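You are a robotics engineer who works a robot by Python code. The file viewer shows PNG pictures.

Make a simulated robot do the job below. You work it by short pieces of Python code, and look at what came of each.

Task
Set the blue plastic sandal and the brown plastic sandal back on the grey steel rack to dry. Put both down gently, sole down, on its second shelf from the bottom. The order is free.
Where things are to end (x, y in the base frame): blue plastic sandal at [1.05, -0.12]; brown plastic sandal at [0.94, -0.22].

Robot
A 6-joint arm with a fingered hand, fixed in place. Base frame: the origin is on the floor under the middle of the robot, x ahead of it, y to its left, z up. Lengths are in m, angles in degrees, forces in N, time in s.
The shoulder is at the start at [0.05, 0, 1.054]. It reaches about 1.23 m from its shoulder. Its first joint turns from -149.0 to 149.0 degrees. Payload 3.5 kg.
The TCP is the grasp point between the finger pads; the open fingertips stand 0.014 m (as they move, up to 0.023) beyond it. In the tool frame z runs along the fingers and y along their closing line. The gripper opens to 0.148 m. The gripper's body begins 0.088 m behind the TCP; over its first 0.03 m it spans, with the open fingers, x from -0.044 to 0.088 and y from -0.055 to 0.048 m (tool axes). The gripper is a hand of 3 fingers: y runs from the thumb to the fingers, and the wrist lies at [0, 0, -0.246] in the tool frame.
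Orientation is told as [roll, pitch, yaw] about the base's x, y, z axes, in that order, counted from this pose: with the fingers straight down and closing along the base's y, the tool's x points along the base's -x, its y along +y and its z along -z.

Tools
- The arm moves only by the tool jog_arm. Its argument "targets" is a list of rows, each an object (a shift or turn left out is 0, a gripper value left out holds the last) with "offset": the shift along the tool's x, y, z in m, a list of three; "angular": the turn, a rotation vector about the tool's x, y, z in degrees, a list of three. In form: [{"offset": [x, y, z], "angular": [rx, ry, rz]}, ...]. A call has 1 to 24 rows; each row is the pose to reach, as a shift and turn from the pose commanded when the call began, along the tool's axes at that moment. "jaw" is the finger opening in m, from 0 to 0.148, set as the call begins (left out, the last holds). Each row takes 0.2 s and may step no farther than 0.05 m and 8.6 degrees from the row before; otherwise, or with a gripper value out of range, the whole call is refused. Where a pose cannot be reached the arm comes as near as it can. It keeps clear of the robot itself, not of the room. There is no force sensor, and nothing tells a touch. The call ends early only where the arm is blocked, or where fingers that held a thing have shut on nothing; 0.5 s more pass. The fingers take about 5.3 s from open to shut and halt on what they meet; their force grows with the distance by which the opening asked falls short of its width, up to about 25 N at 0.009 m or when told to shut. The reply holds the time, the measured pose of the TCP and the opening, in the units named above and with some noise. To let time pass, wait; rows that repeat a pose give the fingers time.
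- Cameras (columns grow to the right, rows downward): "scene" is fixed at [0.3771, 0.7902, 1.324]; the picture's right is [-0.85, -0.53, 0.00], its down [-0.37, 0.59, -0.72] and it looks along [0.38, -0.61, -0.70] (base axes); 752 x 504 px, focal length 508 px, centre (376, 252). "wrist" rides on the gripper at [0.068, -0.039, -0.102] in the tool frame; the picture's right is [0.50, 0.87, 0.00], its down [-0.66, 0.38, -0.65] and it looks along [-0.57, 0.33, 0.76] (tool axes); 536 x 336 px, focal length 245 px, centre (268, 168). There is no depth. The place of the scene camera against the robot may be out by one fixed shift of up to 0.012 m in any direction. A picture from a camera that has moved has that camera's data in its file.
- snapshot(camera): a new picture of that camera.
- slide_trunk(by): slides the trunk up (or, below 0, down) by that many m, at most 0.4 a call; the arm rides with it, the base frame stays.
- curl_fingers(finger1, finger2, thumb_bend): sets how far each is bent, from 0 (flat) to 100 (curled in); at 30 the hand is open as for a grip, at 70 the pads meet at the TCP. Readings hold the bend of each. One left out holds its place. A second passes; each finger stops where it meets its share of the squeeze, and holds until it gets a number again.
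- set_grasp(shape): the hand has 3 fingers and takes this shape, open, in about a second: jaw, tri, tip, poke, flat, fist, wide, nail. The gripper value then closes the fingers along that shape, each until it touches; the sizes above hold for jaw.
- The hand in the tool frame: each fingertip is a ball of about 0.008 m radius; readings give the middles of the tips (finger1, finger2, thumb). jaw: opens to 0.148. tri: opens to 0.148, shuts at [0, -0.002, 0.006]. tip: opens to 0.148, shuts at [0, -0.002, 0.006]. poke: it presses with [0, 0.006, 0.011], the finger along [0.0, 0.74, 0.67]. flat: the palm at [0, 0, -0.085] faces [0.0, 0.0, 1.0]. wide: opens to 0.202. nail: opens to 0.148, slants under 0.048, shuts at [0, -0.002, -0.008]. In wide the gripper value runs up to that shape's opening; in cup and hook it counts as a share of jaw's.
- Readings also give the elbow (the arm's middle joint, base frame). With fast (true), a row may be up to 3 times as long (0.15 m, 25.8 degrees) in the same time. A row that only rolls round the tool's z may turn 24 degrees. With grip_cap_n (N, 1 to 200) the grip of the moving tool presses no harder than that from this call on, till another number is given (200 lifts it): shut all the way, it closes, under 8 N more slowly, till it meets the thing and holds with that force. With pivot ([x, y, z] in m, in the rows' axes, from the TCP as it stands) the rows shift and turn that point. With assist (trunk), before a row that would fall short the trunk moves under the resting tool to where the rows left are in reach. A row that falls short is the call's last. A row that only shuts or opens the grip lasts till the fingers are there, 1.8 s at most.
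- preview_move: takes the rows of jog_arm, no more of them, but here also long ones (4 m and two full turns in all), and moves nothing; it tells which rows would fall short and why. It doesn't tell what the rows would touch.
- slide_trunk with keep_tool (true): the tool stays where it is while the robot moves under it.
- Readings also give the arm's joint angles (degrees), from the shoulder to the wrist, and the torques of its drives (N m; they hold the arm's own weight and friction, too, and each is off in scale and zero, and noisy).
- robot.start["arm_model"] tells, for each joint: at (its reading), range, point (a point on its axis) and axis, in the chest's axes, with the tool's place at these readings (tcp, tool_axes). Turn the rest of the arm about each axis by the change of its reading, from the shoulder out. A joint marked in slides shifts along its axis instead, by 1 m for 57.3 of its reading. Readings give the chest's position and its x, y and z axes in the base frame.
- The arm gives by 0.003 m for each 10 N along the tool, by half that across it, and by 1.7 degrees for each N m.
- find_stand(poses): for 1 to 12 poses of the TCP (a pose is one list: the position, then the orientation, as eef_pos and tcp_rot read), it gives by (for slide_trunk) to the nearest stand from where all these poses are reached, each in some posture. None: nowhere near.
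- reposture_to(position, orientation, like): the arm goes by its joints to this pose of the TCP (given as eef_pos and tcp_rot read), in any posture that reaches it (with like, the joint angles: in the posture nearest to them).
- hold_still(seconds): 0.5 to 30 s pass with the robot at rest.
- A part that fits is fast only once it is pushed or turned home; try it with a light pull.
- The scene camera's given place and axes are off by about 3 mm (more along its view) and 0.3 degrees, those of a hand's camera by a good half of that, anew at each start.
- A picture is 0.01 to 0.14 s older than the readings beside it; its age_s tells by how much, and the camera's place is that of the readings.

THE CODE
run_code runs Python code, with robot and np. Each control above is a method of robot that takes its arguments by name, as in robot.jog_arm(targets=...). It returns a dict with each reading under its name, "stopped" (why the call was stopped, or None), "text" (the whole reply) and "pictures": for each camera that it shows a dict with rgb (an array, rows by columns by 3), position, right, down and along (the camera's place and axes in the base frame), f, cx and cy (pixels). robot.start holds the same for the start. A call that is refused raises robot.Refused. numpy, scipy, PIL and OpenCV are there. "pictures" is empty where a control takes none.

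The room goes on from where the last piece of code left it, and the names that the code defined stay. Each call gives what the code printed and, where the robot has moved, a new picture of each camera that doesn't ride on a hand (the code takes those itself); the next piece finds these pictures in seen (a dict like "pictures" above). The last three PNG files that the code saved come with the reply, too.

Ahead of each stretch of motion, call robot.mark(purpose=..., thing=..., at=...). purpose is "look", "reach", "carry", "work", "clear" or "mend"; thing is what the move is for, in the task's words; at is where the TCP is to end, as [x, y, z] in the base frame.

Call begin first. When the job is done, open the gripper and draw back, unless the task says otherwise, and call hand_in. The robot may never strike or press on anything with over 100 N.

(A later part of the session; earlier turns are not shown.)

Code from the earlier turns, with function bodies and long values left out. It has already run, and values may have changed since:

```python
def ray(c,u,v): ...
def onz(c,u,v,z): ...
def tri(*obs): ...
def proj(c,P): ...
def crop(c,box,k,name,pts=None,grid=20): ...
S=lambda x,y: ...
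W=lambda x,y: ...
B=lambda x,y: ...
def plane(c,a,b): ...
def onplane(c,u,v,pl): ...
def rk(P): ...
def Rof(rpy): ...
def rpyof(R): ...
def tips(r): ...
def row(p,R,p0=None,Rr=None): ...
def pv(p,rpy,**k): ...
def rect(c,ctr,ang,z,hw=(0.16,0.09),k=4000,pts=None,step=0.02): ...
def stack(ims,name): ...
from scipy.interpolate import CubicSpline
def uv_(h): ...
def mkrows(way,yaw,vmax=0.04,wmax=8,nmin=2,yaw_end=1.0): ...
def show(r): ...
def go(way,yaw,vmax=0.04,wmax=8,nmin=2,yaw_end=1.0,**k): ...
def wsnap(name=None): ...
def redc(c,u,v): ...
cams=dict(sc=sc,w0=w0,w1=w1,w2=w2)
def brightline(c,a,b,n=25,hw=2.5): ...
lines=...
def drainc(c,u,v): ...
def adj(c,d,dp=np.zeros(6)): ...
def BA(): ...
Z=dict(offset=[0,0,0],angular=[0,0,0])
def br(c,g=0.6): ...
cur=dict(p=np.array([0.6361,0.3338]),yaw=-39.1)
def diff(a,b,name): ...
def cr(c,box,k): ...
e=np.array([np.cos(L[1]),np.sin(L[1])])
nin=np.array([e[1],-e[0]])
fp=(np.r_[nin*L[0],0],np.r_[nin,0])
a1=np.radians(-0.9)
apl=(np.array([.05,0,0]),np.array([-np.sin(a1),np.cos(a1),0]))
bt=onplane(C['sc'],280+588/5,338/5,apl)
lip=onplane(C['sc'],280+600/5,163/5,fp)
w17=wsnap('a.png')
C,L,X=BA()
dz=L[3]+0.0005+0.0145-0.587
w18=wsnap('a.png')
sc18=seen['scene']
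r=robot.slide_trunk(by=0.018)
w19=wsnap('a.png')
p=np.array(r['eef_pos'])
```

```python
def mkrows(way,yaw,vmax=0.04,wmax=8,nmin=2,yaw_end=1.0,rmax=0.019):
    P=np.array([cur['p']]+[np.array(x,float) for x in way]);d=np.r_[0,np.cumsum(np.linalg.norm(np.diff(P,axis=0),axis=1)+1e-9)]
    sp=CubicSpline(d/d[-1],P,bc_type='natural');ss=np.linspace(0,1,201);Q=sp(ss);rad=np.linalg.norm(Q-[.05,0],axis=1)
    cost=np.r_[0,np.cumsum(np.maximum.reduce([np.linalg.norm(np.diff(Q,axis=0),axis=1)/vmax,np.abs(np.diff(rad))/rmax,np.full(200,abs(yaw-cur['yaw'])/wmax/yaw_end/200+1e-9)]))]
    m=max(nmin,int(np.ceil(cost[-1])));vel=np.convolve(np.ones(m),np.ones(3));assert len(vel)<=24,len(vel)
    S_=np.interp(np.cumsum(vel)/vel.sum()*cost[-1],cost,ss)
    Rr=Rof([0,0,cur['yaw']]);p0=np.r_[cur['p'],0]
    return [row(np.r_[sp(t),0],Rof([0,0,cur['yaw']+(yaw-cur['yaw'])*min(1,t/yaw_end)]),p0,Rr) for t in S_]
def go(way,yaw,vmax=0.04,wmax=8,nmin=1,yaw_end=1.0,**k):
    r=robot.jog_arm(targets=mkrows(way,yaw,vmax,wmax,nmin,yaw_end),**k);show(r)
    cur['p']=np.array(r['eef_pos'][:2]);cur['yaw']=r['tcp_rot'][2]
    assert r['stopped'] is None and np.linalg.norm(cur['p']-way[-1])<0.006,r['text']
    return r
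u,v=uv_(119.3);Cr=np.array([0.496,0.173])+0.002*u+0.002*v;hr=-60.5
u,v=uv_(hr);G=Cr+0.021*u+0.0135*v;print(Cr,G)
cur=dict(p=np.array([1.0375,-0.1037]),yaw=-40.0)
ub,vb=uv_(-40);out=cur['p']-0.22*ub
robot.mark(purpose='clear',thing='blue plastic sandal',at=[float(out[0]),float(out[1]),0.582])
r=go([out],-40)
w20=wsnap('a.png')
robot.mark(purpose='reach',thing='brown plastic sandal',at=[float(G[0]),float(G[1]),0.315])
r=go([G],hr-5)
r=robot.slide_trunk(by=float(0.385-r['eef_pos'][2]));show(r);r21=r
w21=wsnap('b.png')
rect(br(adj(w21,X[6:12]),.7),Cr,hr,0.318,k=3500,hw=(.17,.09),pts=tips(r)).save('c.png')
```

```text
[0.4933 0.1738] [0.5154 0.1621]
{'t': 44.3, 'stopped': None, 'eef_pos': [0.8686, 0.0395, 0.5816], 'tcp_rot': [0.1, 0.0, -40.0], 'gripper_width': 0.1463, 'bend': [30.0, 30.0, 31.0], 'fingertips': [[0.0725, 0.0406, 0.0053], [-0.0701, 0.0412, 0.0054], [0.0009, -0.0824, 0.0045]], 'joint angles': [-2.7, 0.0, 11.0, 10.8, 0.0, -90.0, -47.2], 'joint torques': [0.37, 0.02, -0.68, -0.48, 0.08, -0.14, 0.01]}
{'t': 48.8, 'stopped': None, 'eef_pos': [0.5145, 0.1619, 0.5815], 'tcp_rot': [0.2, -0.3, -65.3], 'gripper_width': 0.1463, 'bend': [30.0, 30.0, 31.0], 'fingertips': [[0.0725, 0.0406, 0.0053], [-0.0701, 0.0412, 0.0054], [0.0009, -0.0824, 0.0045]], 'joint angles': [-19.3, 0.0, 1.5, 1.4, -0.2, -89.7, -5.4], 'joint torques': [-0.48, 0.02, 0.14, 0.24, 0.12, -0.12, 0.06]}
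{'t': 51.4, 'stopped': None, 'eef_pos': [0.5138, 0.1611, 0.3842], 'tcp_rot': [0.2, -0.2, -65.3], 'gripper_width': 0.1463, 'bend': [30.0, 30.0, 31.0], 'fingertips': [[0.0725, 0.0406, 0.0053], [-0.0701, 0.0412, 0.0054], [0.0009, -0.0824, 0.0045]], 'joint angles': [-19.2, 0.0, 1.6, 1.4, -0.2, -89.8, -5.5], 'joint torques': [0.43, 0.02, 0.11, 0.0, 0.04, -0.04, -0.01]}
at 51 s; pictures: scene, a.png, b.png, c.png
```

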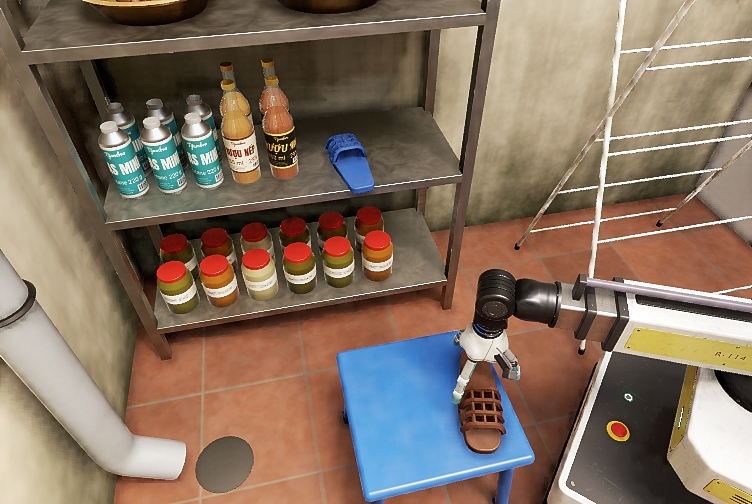

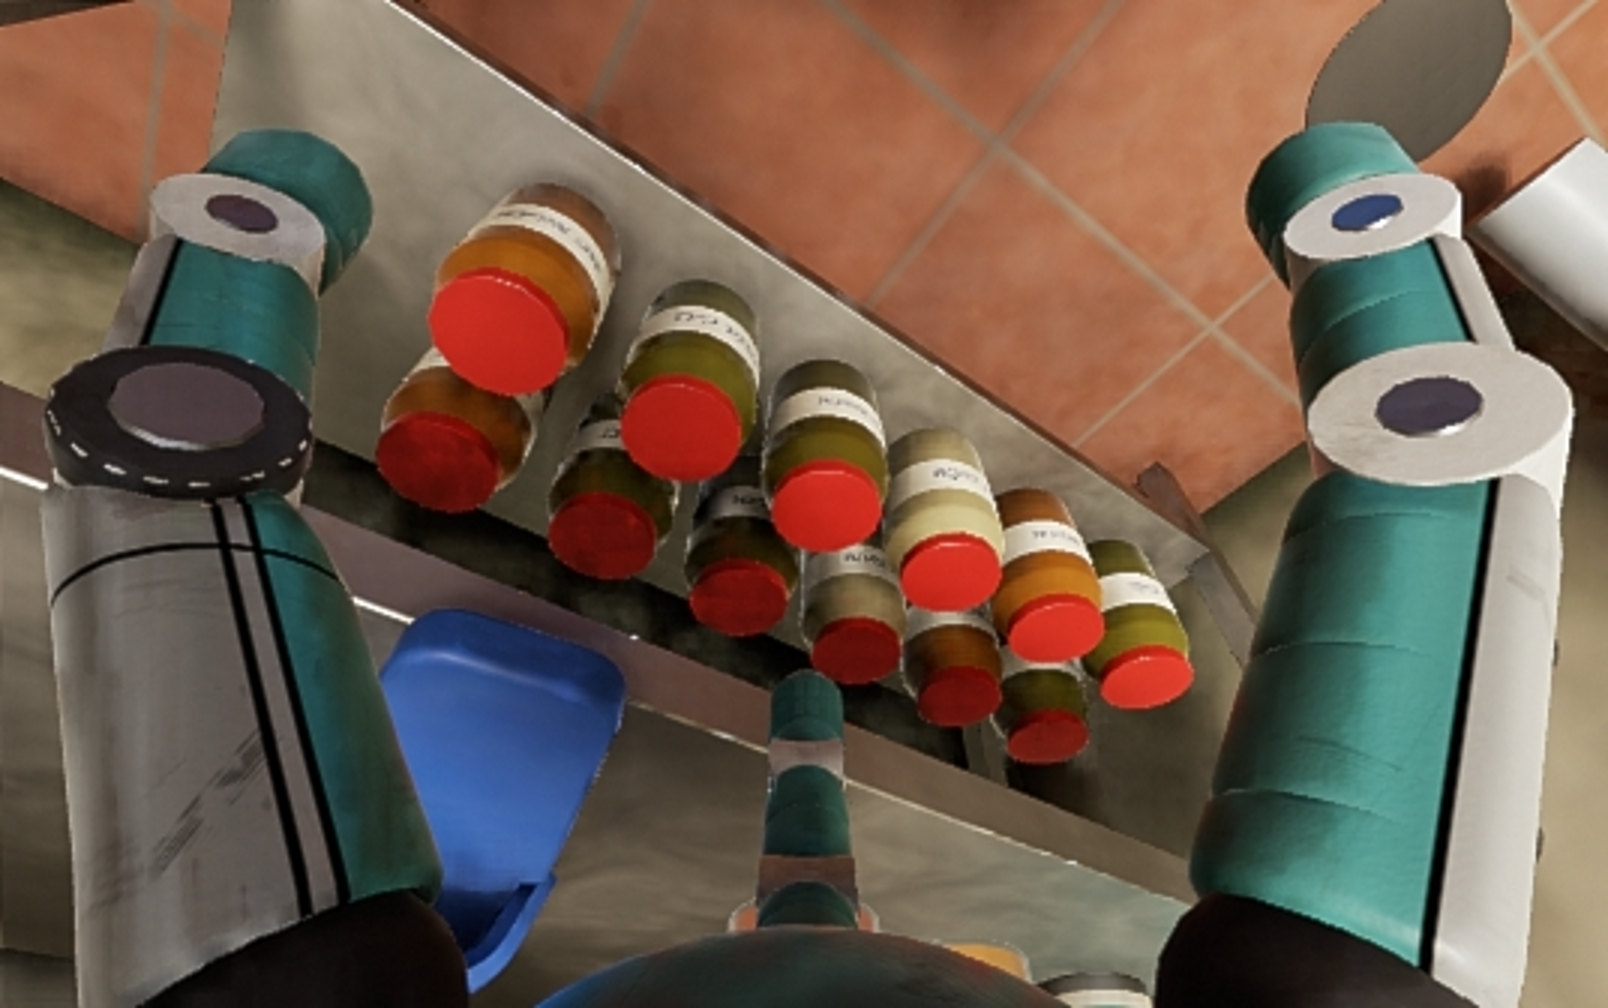

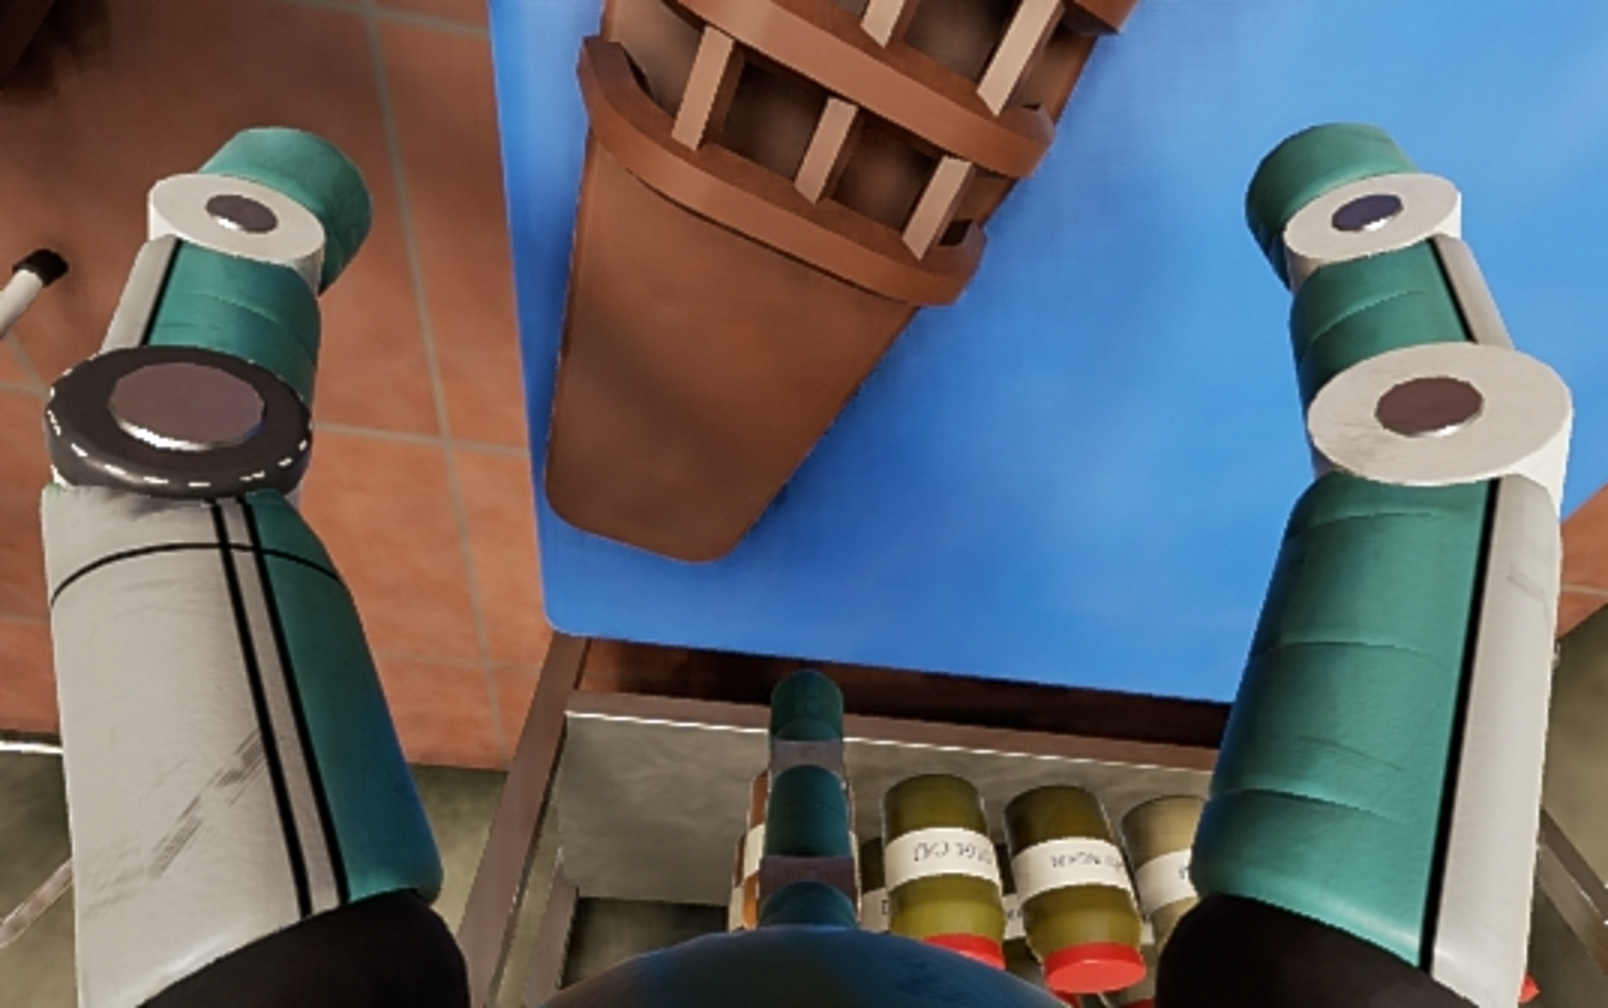

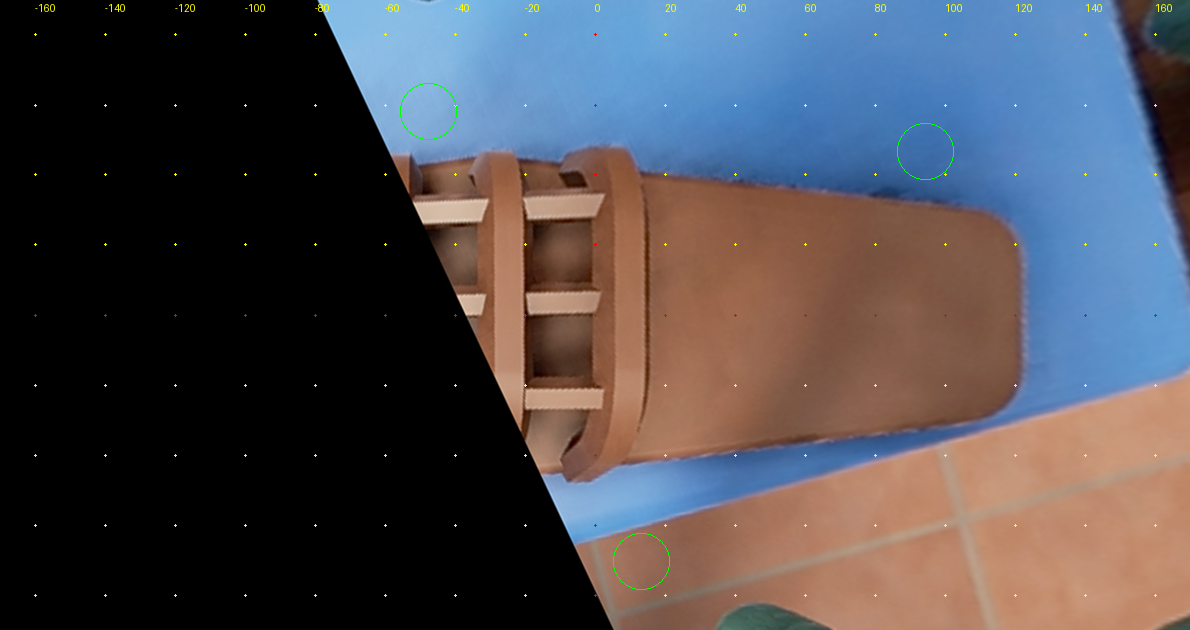

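```python
r=robot.slide_trunk(by=-0.070);show(r)
assert r['stopped'] is None and r['gripper_width']>0.14
r=robot.jog_arm(targets=[Z],jaw=0.0,grip_cap_n=18);show(r);r22=r
w22=wsnap('a.png')
assert 0.09<r['gripper_width']<0.106 and r['eef_pos'][2]<0.3175
robot.mark(purpose='carry',thing='brown plastic sandal',at=[0.968,-0.223,0.566])
r=robot.slide_trunk(by=0.025);show(r);r23=r
w23=wsnap();diff(w22,w23,'b.png')
p=np.array(r['eef_pos'])
rect(br(adj(w23,X[6:12])),p,r['tcp_rot'][2],p[2]+.003,k=3500,hw=(.17,.09),pts=tips(r)).save('c.png')
```

```text
{'t': 52.6, 'stopped': None, 'eef_pos': [0.5141, 0.1624, 0.3134], 'tcp_rot': [0.2, -0.2, -65.3], 'gripper_width': 0.1463, 'bend': [30.0, 30.0, 31.0], 'fingertips': [[0.0725, 0.0406, 0.0053], [-0.0701, 0.0412, 0.0054], [0.0009, -0.0824, 0.0045]], 'joint angles': [-19.3, 0.0, 1.6, 1.4, -0.2, -89.8, -5.4], 'joint torques': [-0.27, 0.02, 0.21, -0.02, 0.0, -0.03, 0.01]}
{'t': 55.0, 'stopped': None, 'eef_pos': [0.5149, 0.1629, 0.3159], 'tcp_rot': [0.2, 0.2, -65.3], 'gripper_width': 0.0975, 'bend': [41.0, 49.0, 42.0], 'fingertips': [[0.052, 0.0346, 0.0074], [-0.038, 0.0275, 0.0046], [-0.0001, -0.0645, 0.0051]], 'joint angles': [-19.1, 0.0, 1.6, 1.4, 0.4, -89.7, -5.6], 'joint torques': [0.79, 0.02, -0.67, -0.57, -0.19, -0.39, 0.14]}
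{'t': 55.9, 'stopped': None, 'eef_pos': [0.5149, 0.1607, 0.34], 'tcp_rot': [-0.1, 0.0, -65.6], 'gripper_width': 0.0964, 'bend': [42.0, 49.0, 42.0], 'fingertips': [[0.051, 0.0322, 0.0057], [-0.0388, 0.0238, 0.0062], [-0.0003, -0.0672, 0.0049]], 'joint angles': [-19.2, 0.0, 1.6, 1.4, -0.1, -90.1, -5.2], 'joint torques': [-0.46, 0.02, 0.1, 0.29, 0.03, -0.08, 0.03]}
at 56 s; pictures: scene, a.png, b.png, c.png
```

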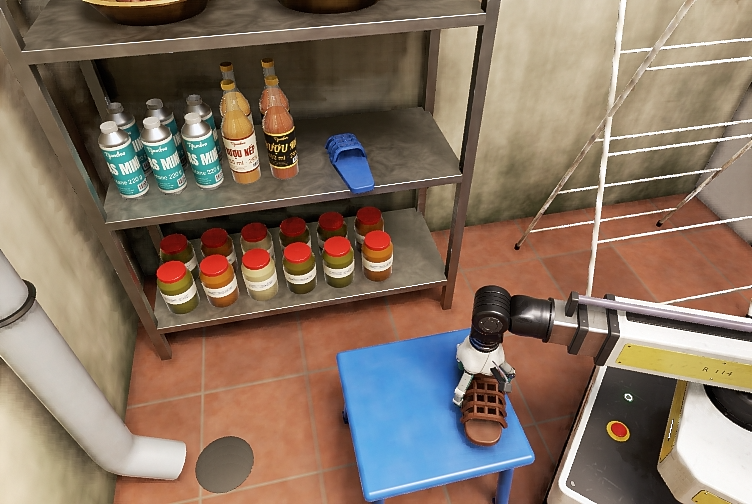

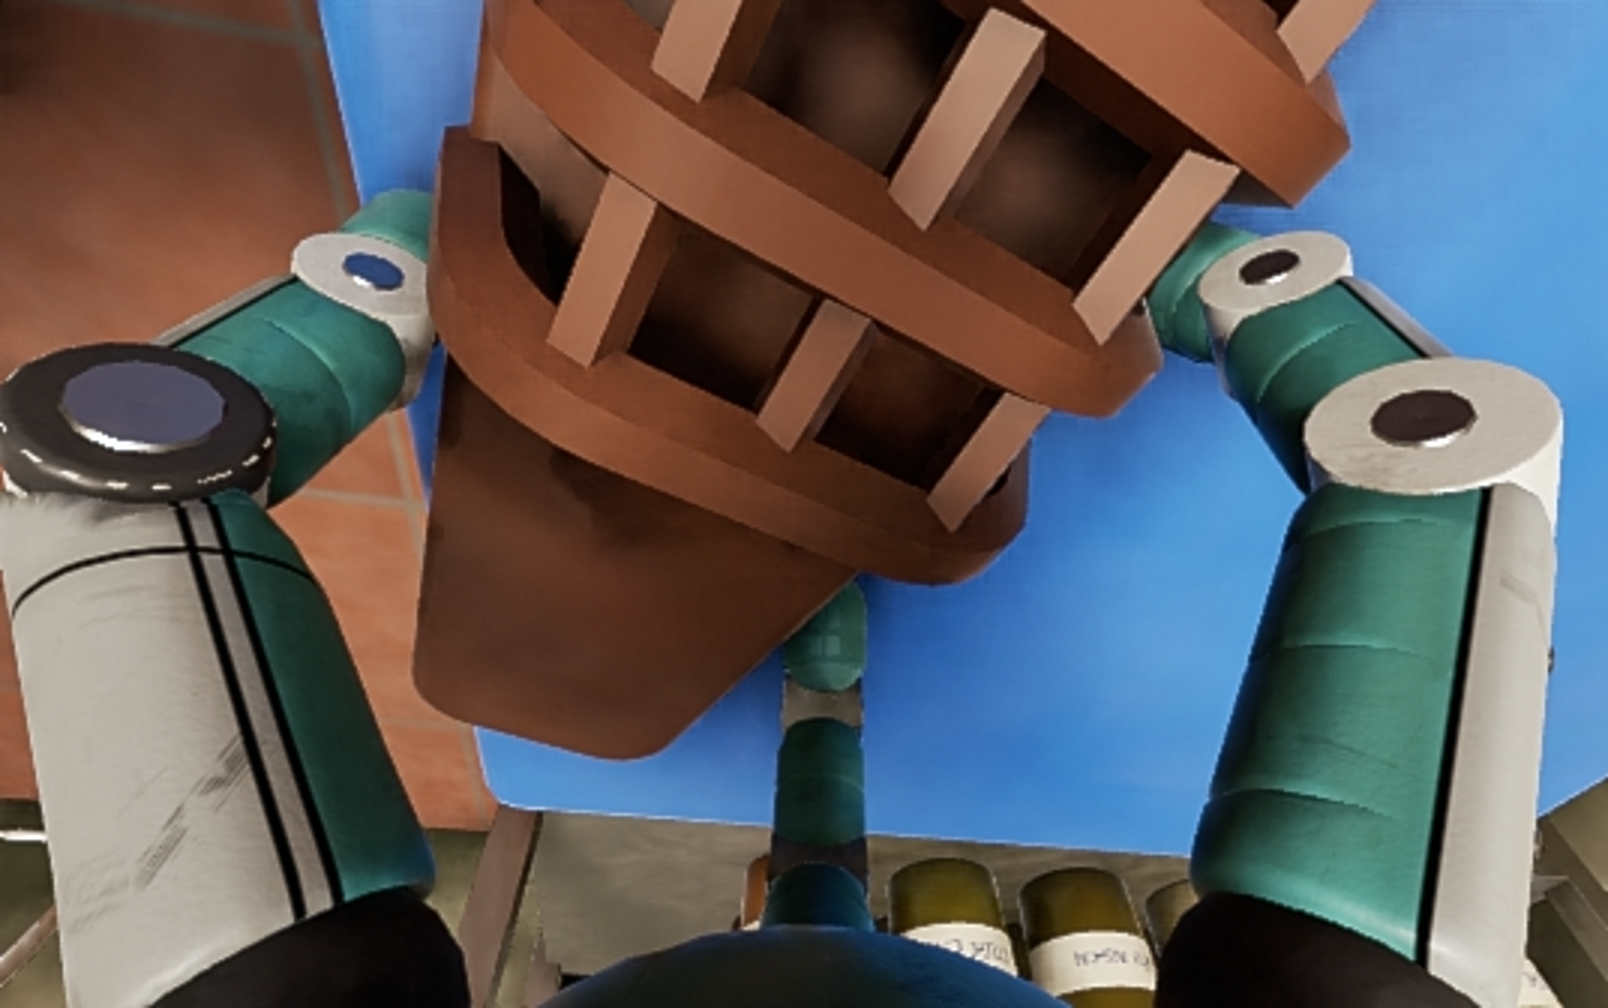

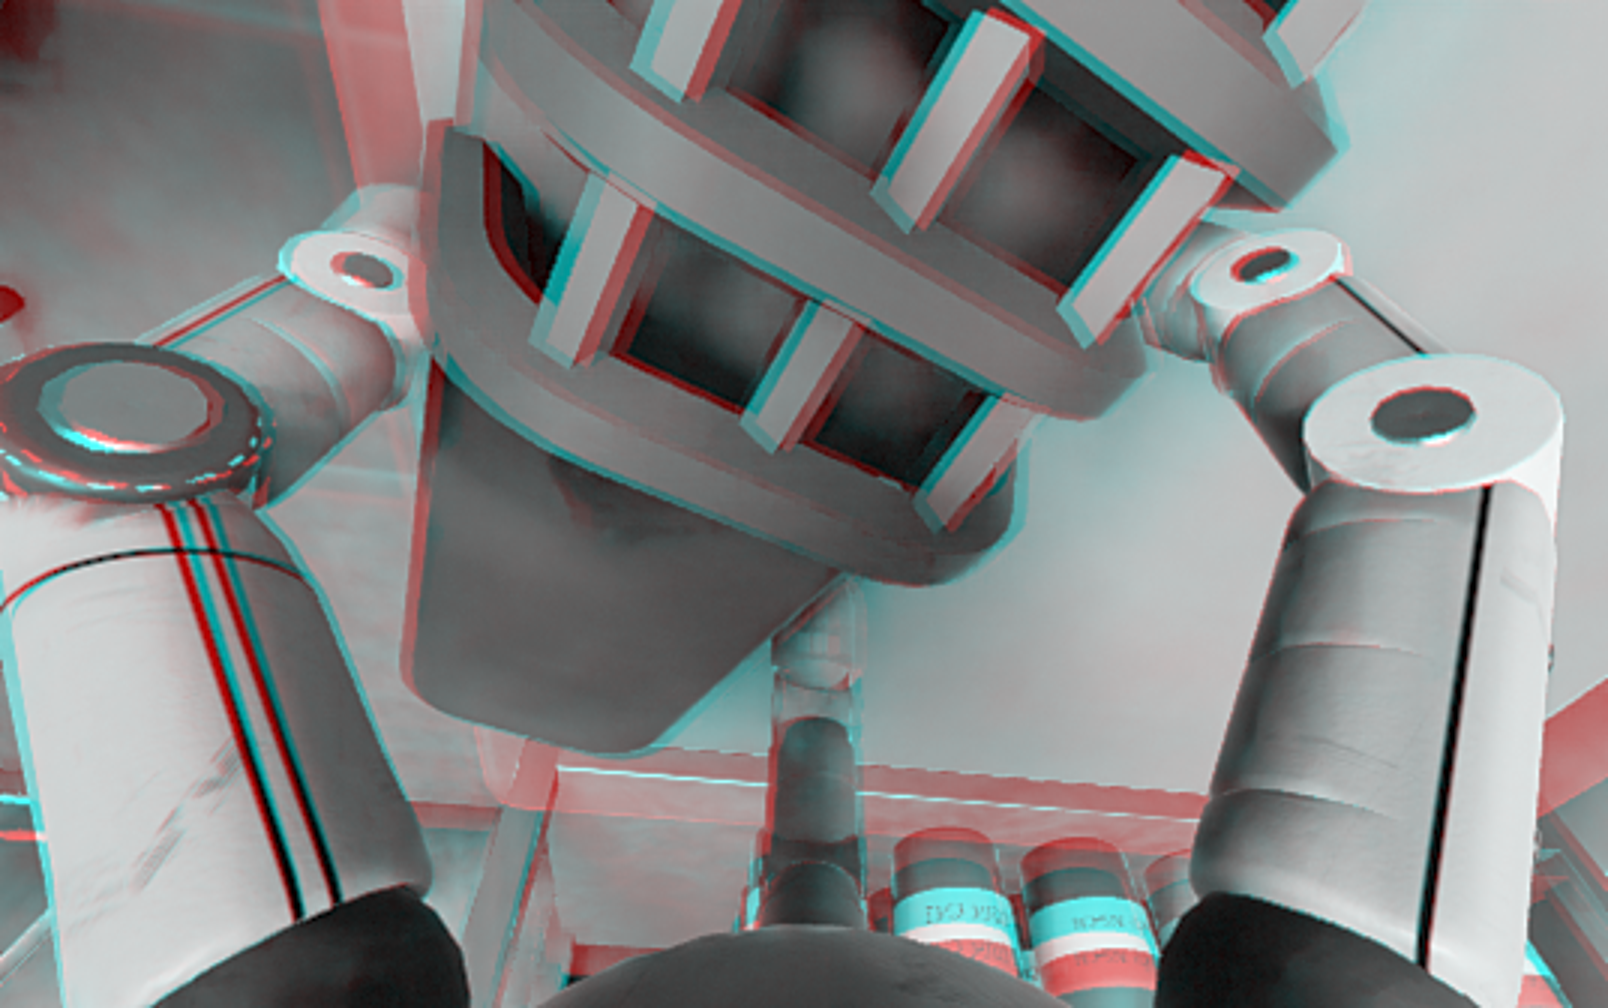

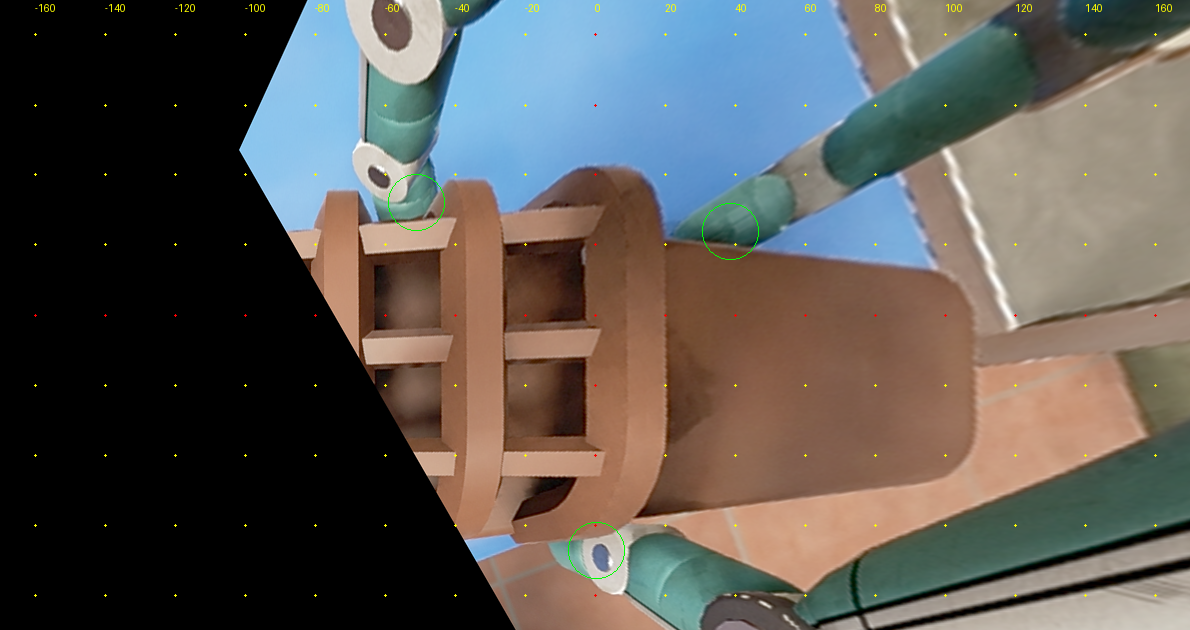

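```python
r=robot.slide_trunk(by=0.246);show(r)
assert r['stopped'] is None and abs(r['gripper_width']-0.0968)<0.003
w24=wsnap();diff(w23,w24,'a.png')
u,v=uv_(-41);T=np.array([0.946,-0.227])+0.0145*u+0.0185*v;print(T)
r=go([T-0.24*u],-41);r25=r
w25=wsnap();diff(w24,w25,'b.png')
p=np.array(r['eef_pos'])
rect(br(adj(w25,X[6:12])),p,r['tcp_rot'][2],p[2]+.003,k=3500,hw=(.17,.09),pts=tips(r)).save('c.png')
```

```text
{'t': 59.4, 'stopped': None, 'eef_pos': [0.5141, 0.1622, 0.586], 'tcp_rot': [-0.1, 0.0, -65.6], 'gripper_width': 0.0967, 'bend': [42.0, 49.0, 41.0], 'fingertips': [[0.0502, 0.0326, 0.0063], [-0.0409, 0.023, 0.0059], [-0.0001, -0.0682, 0.0045]], 'joint angles': [-19.2, 0.0, 1.6, 1.4, -0.1, -90.1, -5.1], 'joint torques': [-0.05, 0.01, -0.3, 0.02, 0.05, -0.07, 0.01]}
[ 0.9691 -0.2226]
{'t': 63.9, 'stopped': None, 'eef_pos': [0.7861, -0.0651, 0.5857], 'tcp_rot': [0.0, 0.0, -41.5], 'gripper_width': 0.0969, 'bend': [42.0, 49.0, 41.0], 'fingertips': [[0.0502, 0.0326, 0.0063], [-0.0409, 0.023, 0.0059], [-0.0001, -0.0682, 0.0045]], 'joint angles': [5.1, 0.0, 8.7, 8.5, 0.1, -90.0, -53.6], 'joint torques': [-0.05, 0.02, 0.31, 0.22, -0.01, -0.09, 0.0]}
at 64 s; pictures: scene, a.png, b.png, c.png
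```

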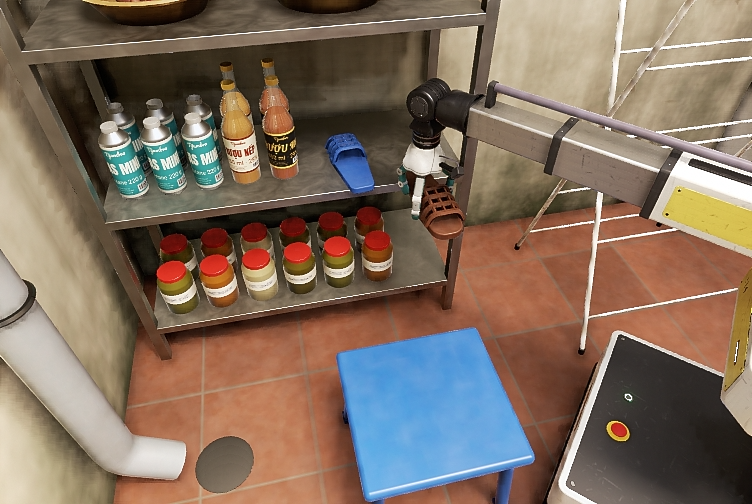

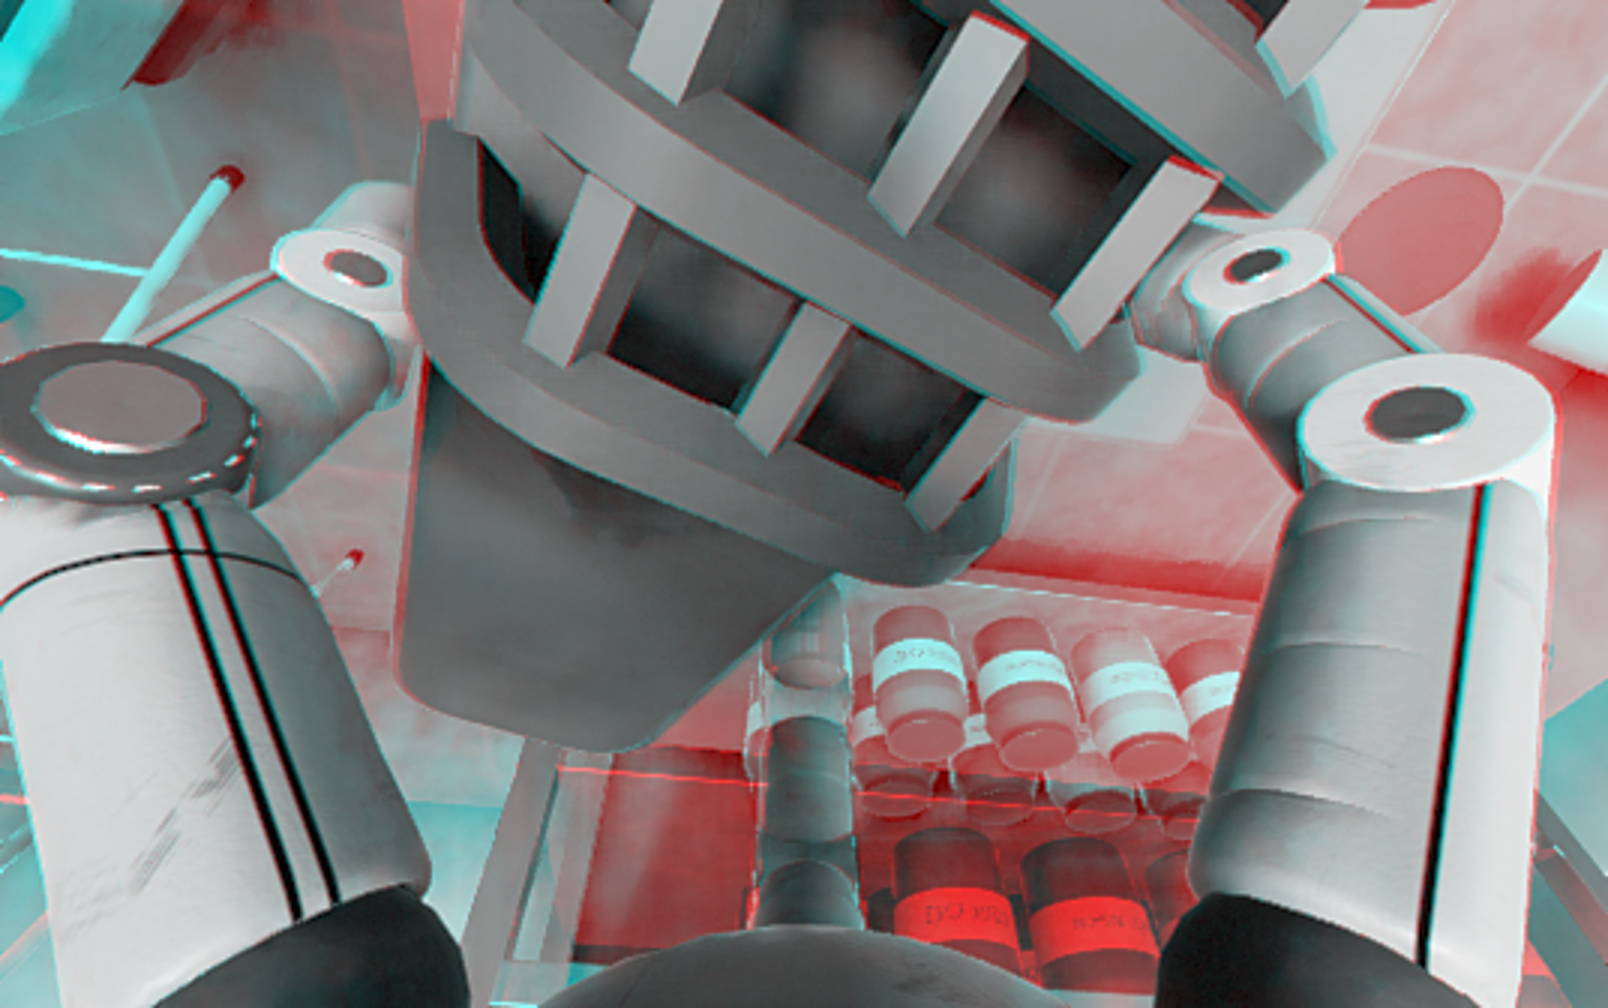

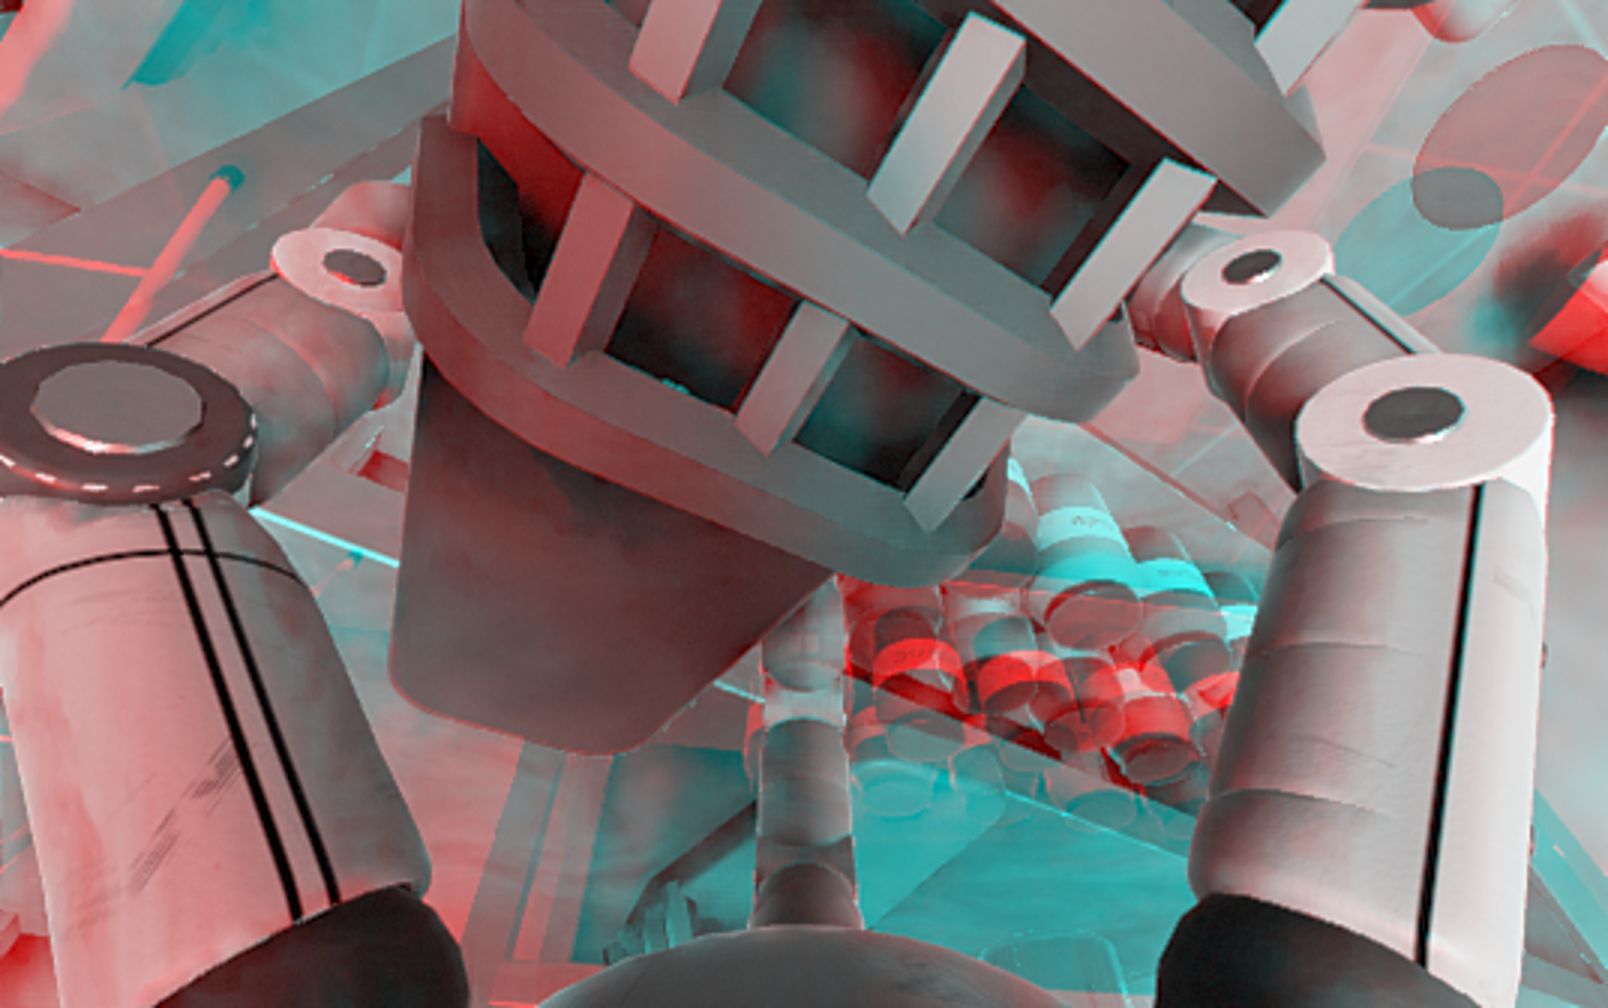

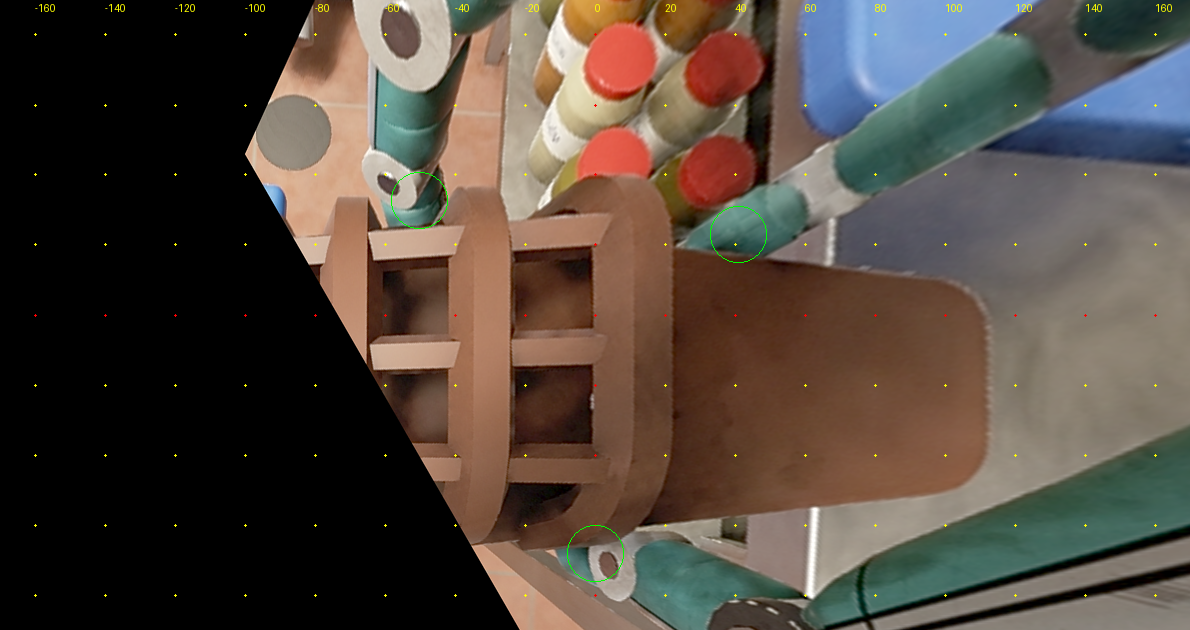

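```python
T=np.array([0.946,-0.227])+0.013*u+0.019*v
r=go([T],-40.5)
assert abs(r['gripper_width']-0.0968)<0.003
w26=wsnap()
r=robot.slide_trunk(by=-0.0205);show(r);r27=r
w27=wsnap('a.png');diff(w26,w27,'b.png')
```

```text
{'t': 67.0, 'stopped': None, 'eef_pos': [0.9703, -0.2205, 0.5859], 'tcp_rot': [0.2, 0.0, -40.6], 'gripper_width': 0.0969, 'bend': [42.0, 49.0, 41.0], 'fingertips': [[0.0502, 0.0326, 0.0063], [-0.0409, 0.023, 0.0059], [-0.0001, -0.0682, 0.0045]], 'joint angles': [13.5, 0.0, 14.6, 14.4, 0.1, -90.0, -63.0], 'joint torques': [-0.1, 0.02, -0.23, -0.13, -0.06, 0.01, 0.04]}
{'t': 67.8, 'stopped': None, 'eef_pos': [0.9694, -0.2197, 0.5665], 'tcp_rot': [0.2, 0.1, -40.5], 'gripper_width': 0.097, 'bend': [42.0, 49.0, 41.0], 'fingertips': [[0.0502, 0.0326, 0.0063], [-0.0409, 0.023, 0.0059], [-0.0001, -0.0682, 0.0045]], 'joint angles': [13.5, 0.0, 14.6, 14.4, 0.3, -90.1, -63.0], 'joint torques': [-0.03, 0.02, 0.23, 0.22, -0.06, -0.11, -0.04]}
at 68 s; pictures: scene, a.png, b.png
```

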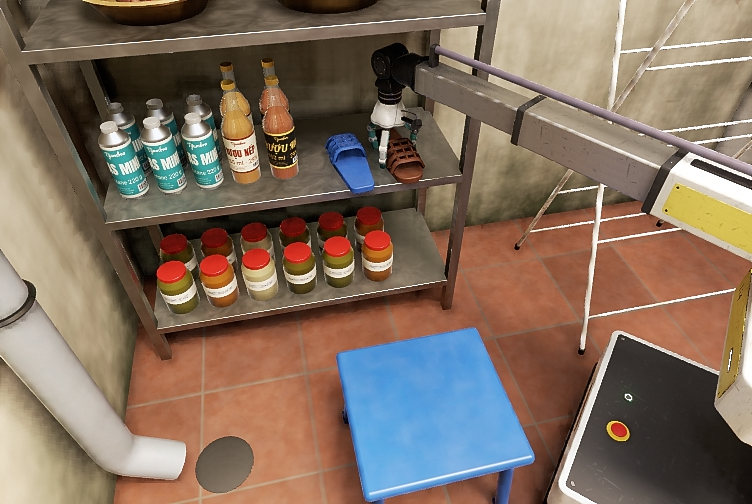

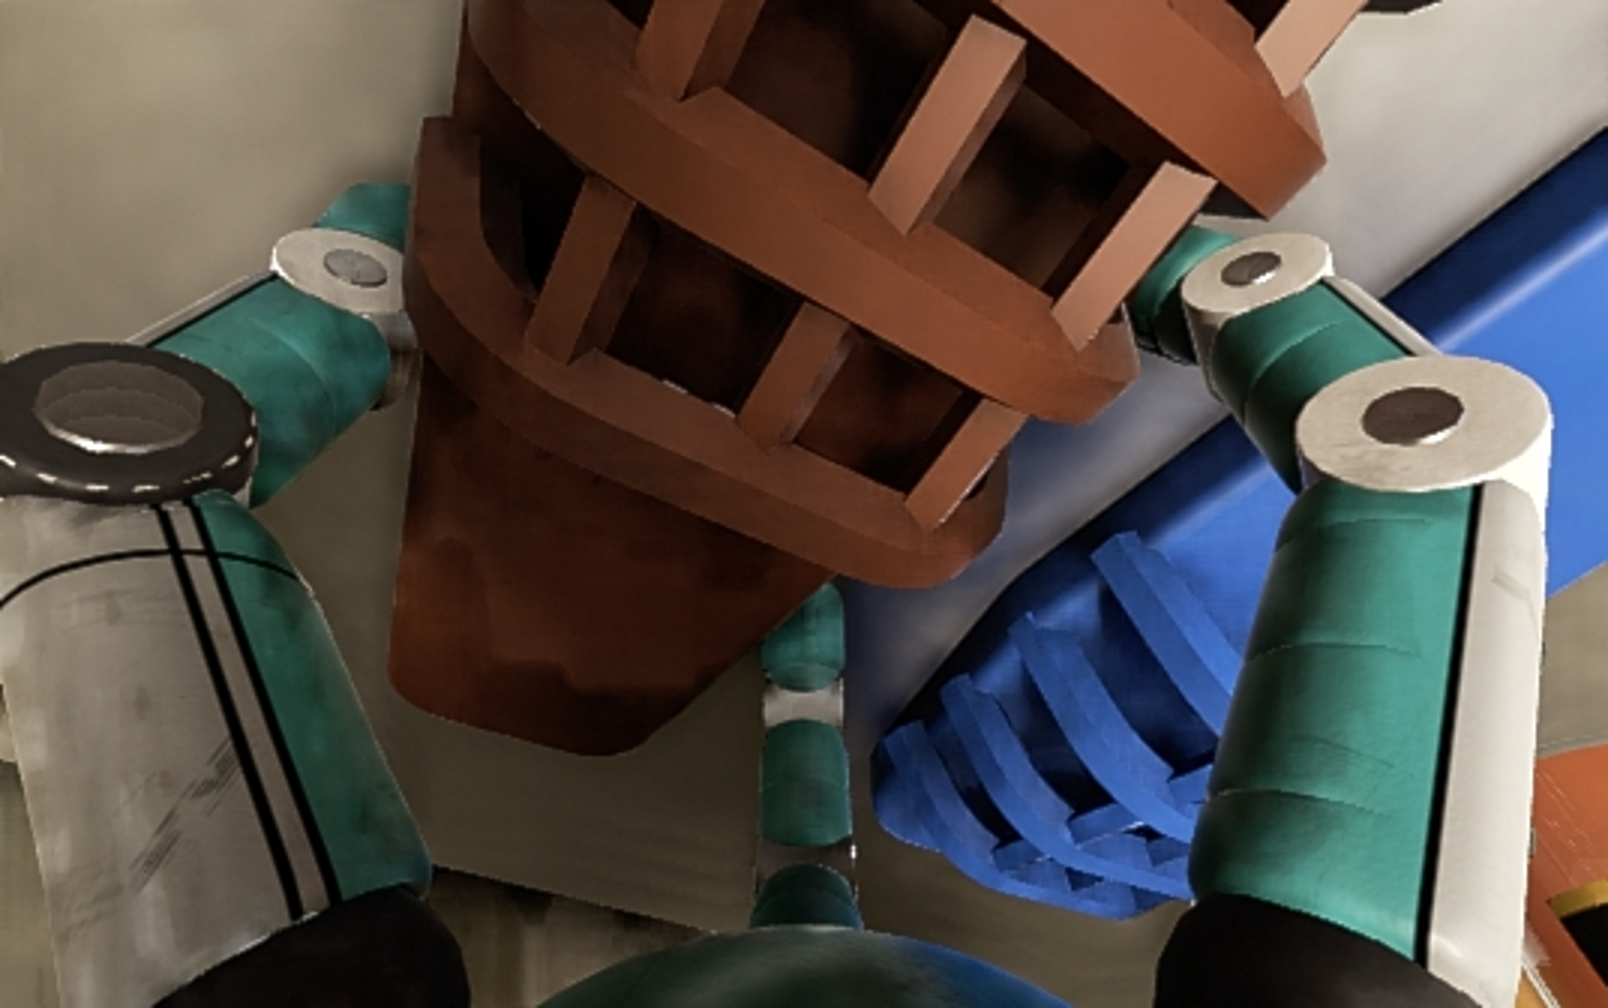

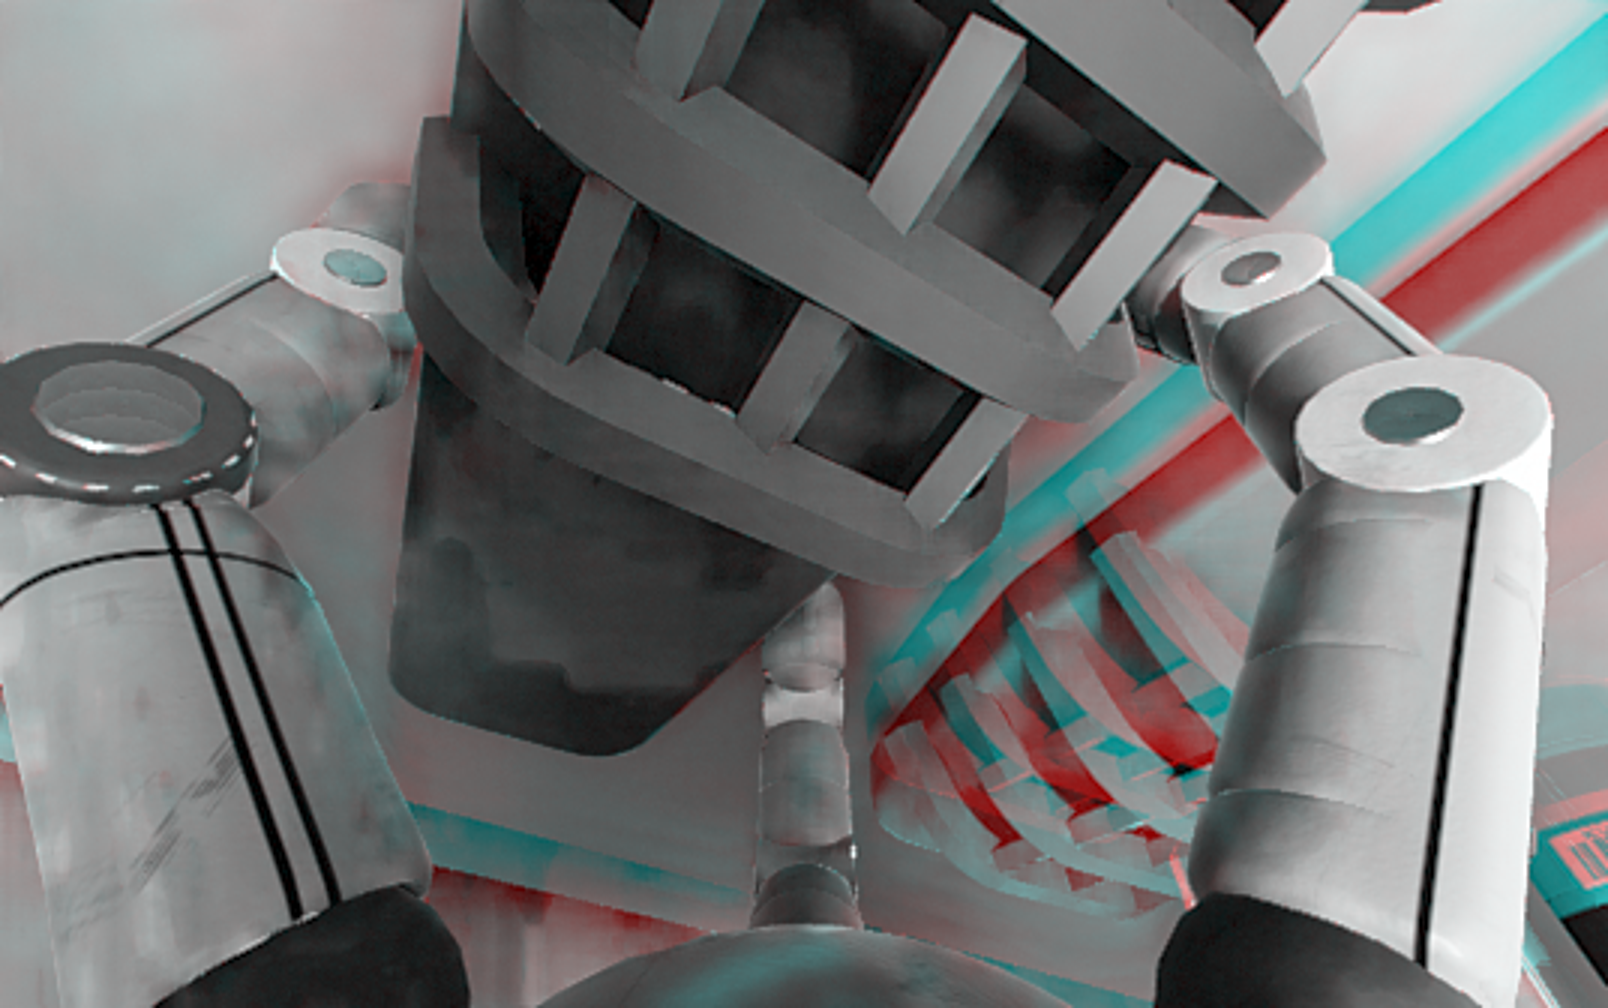

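```python
r=robot.slide_trunk(by=-0.0015);show(r)
robot.mark(purpose='clear',thing='brown plastic sandal',at=[0.969,-0.22,0.582])
r=robot.jog_arm(targets=[Z],jaw=0.148);show(r)
r=robot.slide_trunk(by=0.018);show(r);r28=r
w28=wsnap('a.png')
p=np.array(r['eef_pos'])
rect(br(adj(w28,X[6:12])),p,r['tcp_rot'][2],0.568,k=3500,hw=(.17,.11),pts=tips(r)).save('b.png')
```

```text
{'t': 68.3, 'stopped': None, 'eef_pos': [0.9694, -0.2197, 0.5662], 'tcp_rot': [0.3, 0.2, -40.6], 'gripper_width': 0.0969, 'bend': [42.0, 49.0, 41.0], 'fingertips': [[0.0502, 0.0326, 0.0063], [-0.0409, 0.023, 0.0059], [-0.0001, -0.0682, 0.0045]], 'joint angles': [13.6, 0.0, 14.6, 14.5, 0.5, -90.2, -63.1], 'joint torques': [-0.44, 0.02, -0.51, -0.35, -0.11, -0.16, -0.04]}
{'t': 70.1, 'stopped': None, 'eef_pos': [0.969, -0.2199, 0.5625], 'tcp_rot': [0.2, 0.2, -40.6], 'gripper_width': 0.1469, 'bend': [30.0, 30.0, 28.0], 'fingertips': [[0.071, 0.0413, 0.0058], [-0.0708, 0.0408, 0.0052], [0.0001, -0.0818, 0.0058]], 'joint angles': [13.5, 0.0, 14.6, 14.4, 0.1, -90.0, -63.0], 'joint torques': [-0.13, 0.02, 0.21, 0.26, -0.02, -0.06, 0.0]}
{'t': 71.0, 'stopped': None, 'eef_pos': [0.9701, -0.2215, 0.5824], 'tcp_rot': [0.2, 0.2, -40.6], 'gripper_width': 0.1472, 'bend': [30.0, 30.0, 28.0], 'fingertips': [[0.071, 0.0413, 0.0058], [-0.0708, 0.0412, 0.0061], [0.0001, -0.0818, 0.0058]], 'joint angles': [13.5, 0.0, 14.6, 14.4, 0.1, -90.0, -63.0], 'joint torques': [-0.02, 0.02, -0.29, -0.02, -0.02, -0.03, 0.01]}
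at 71 s; pictures: scene, a.png, b.png
```

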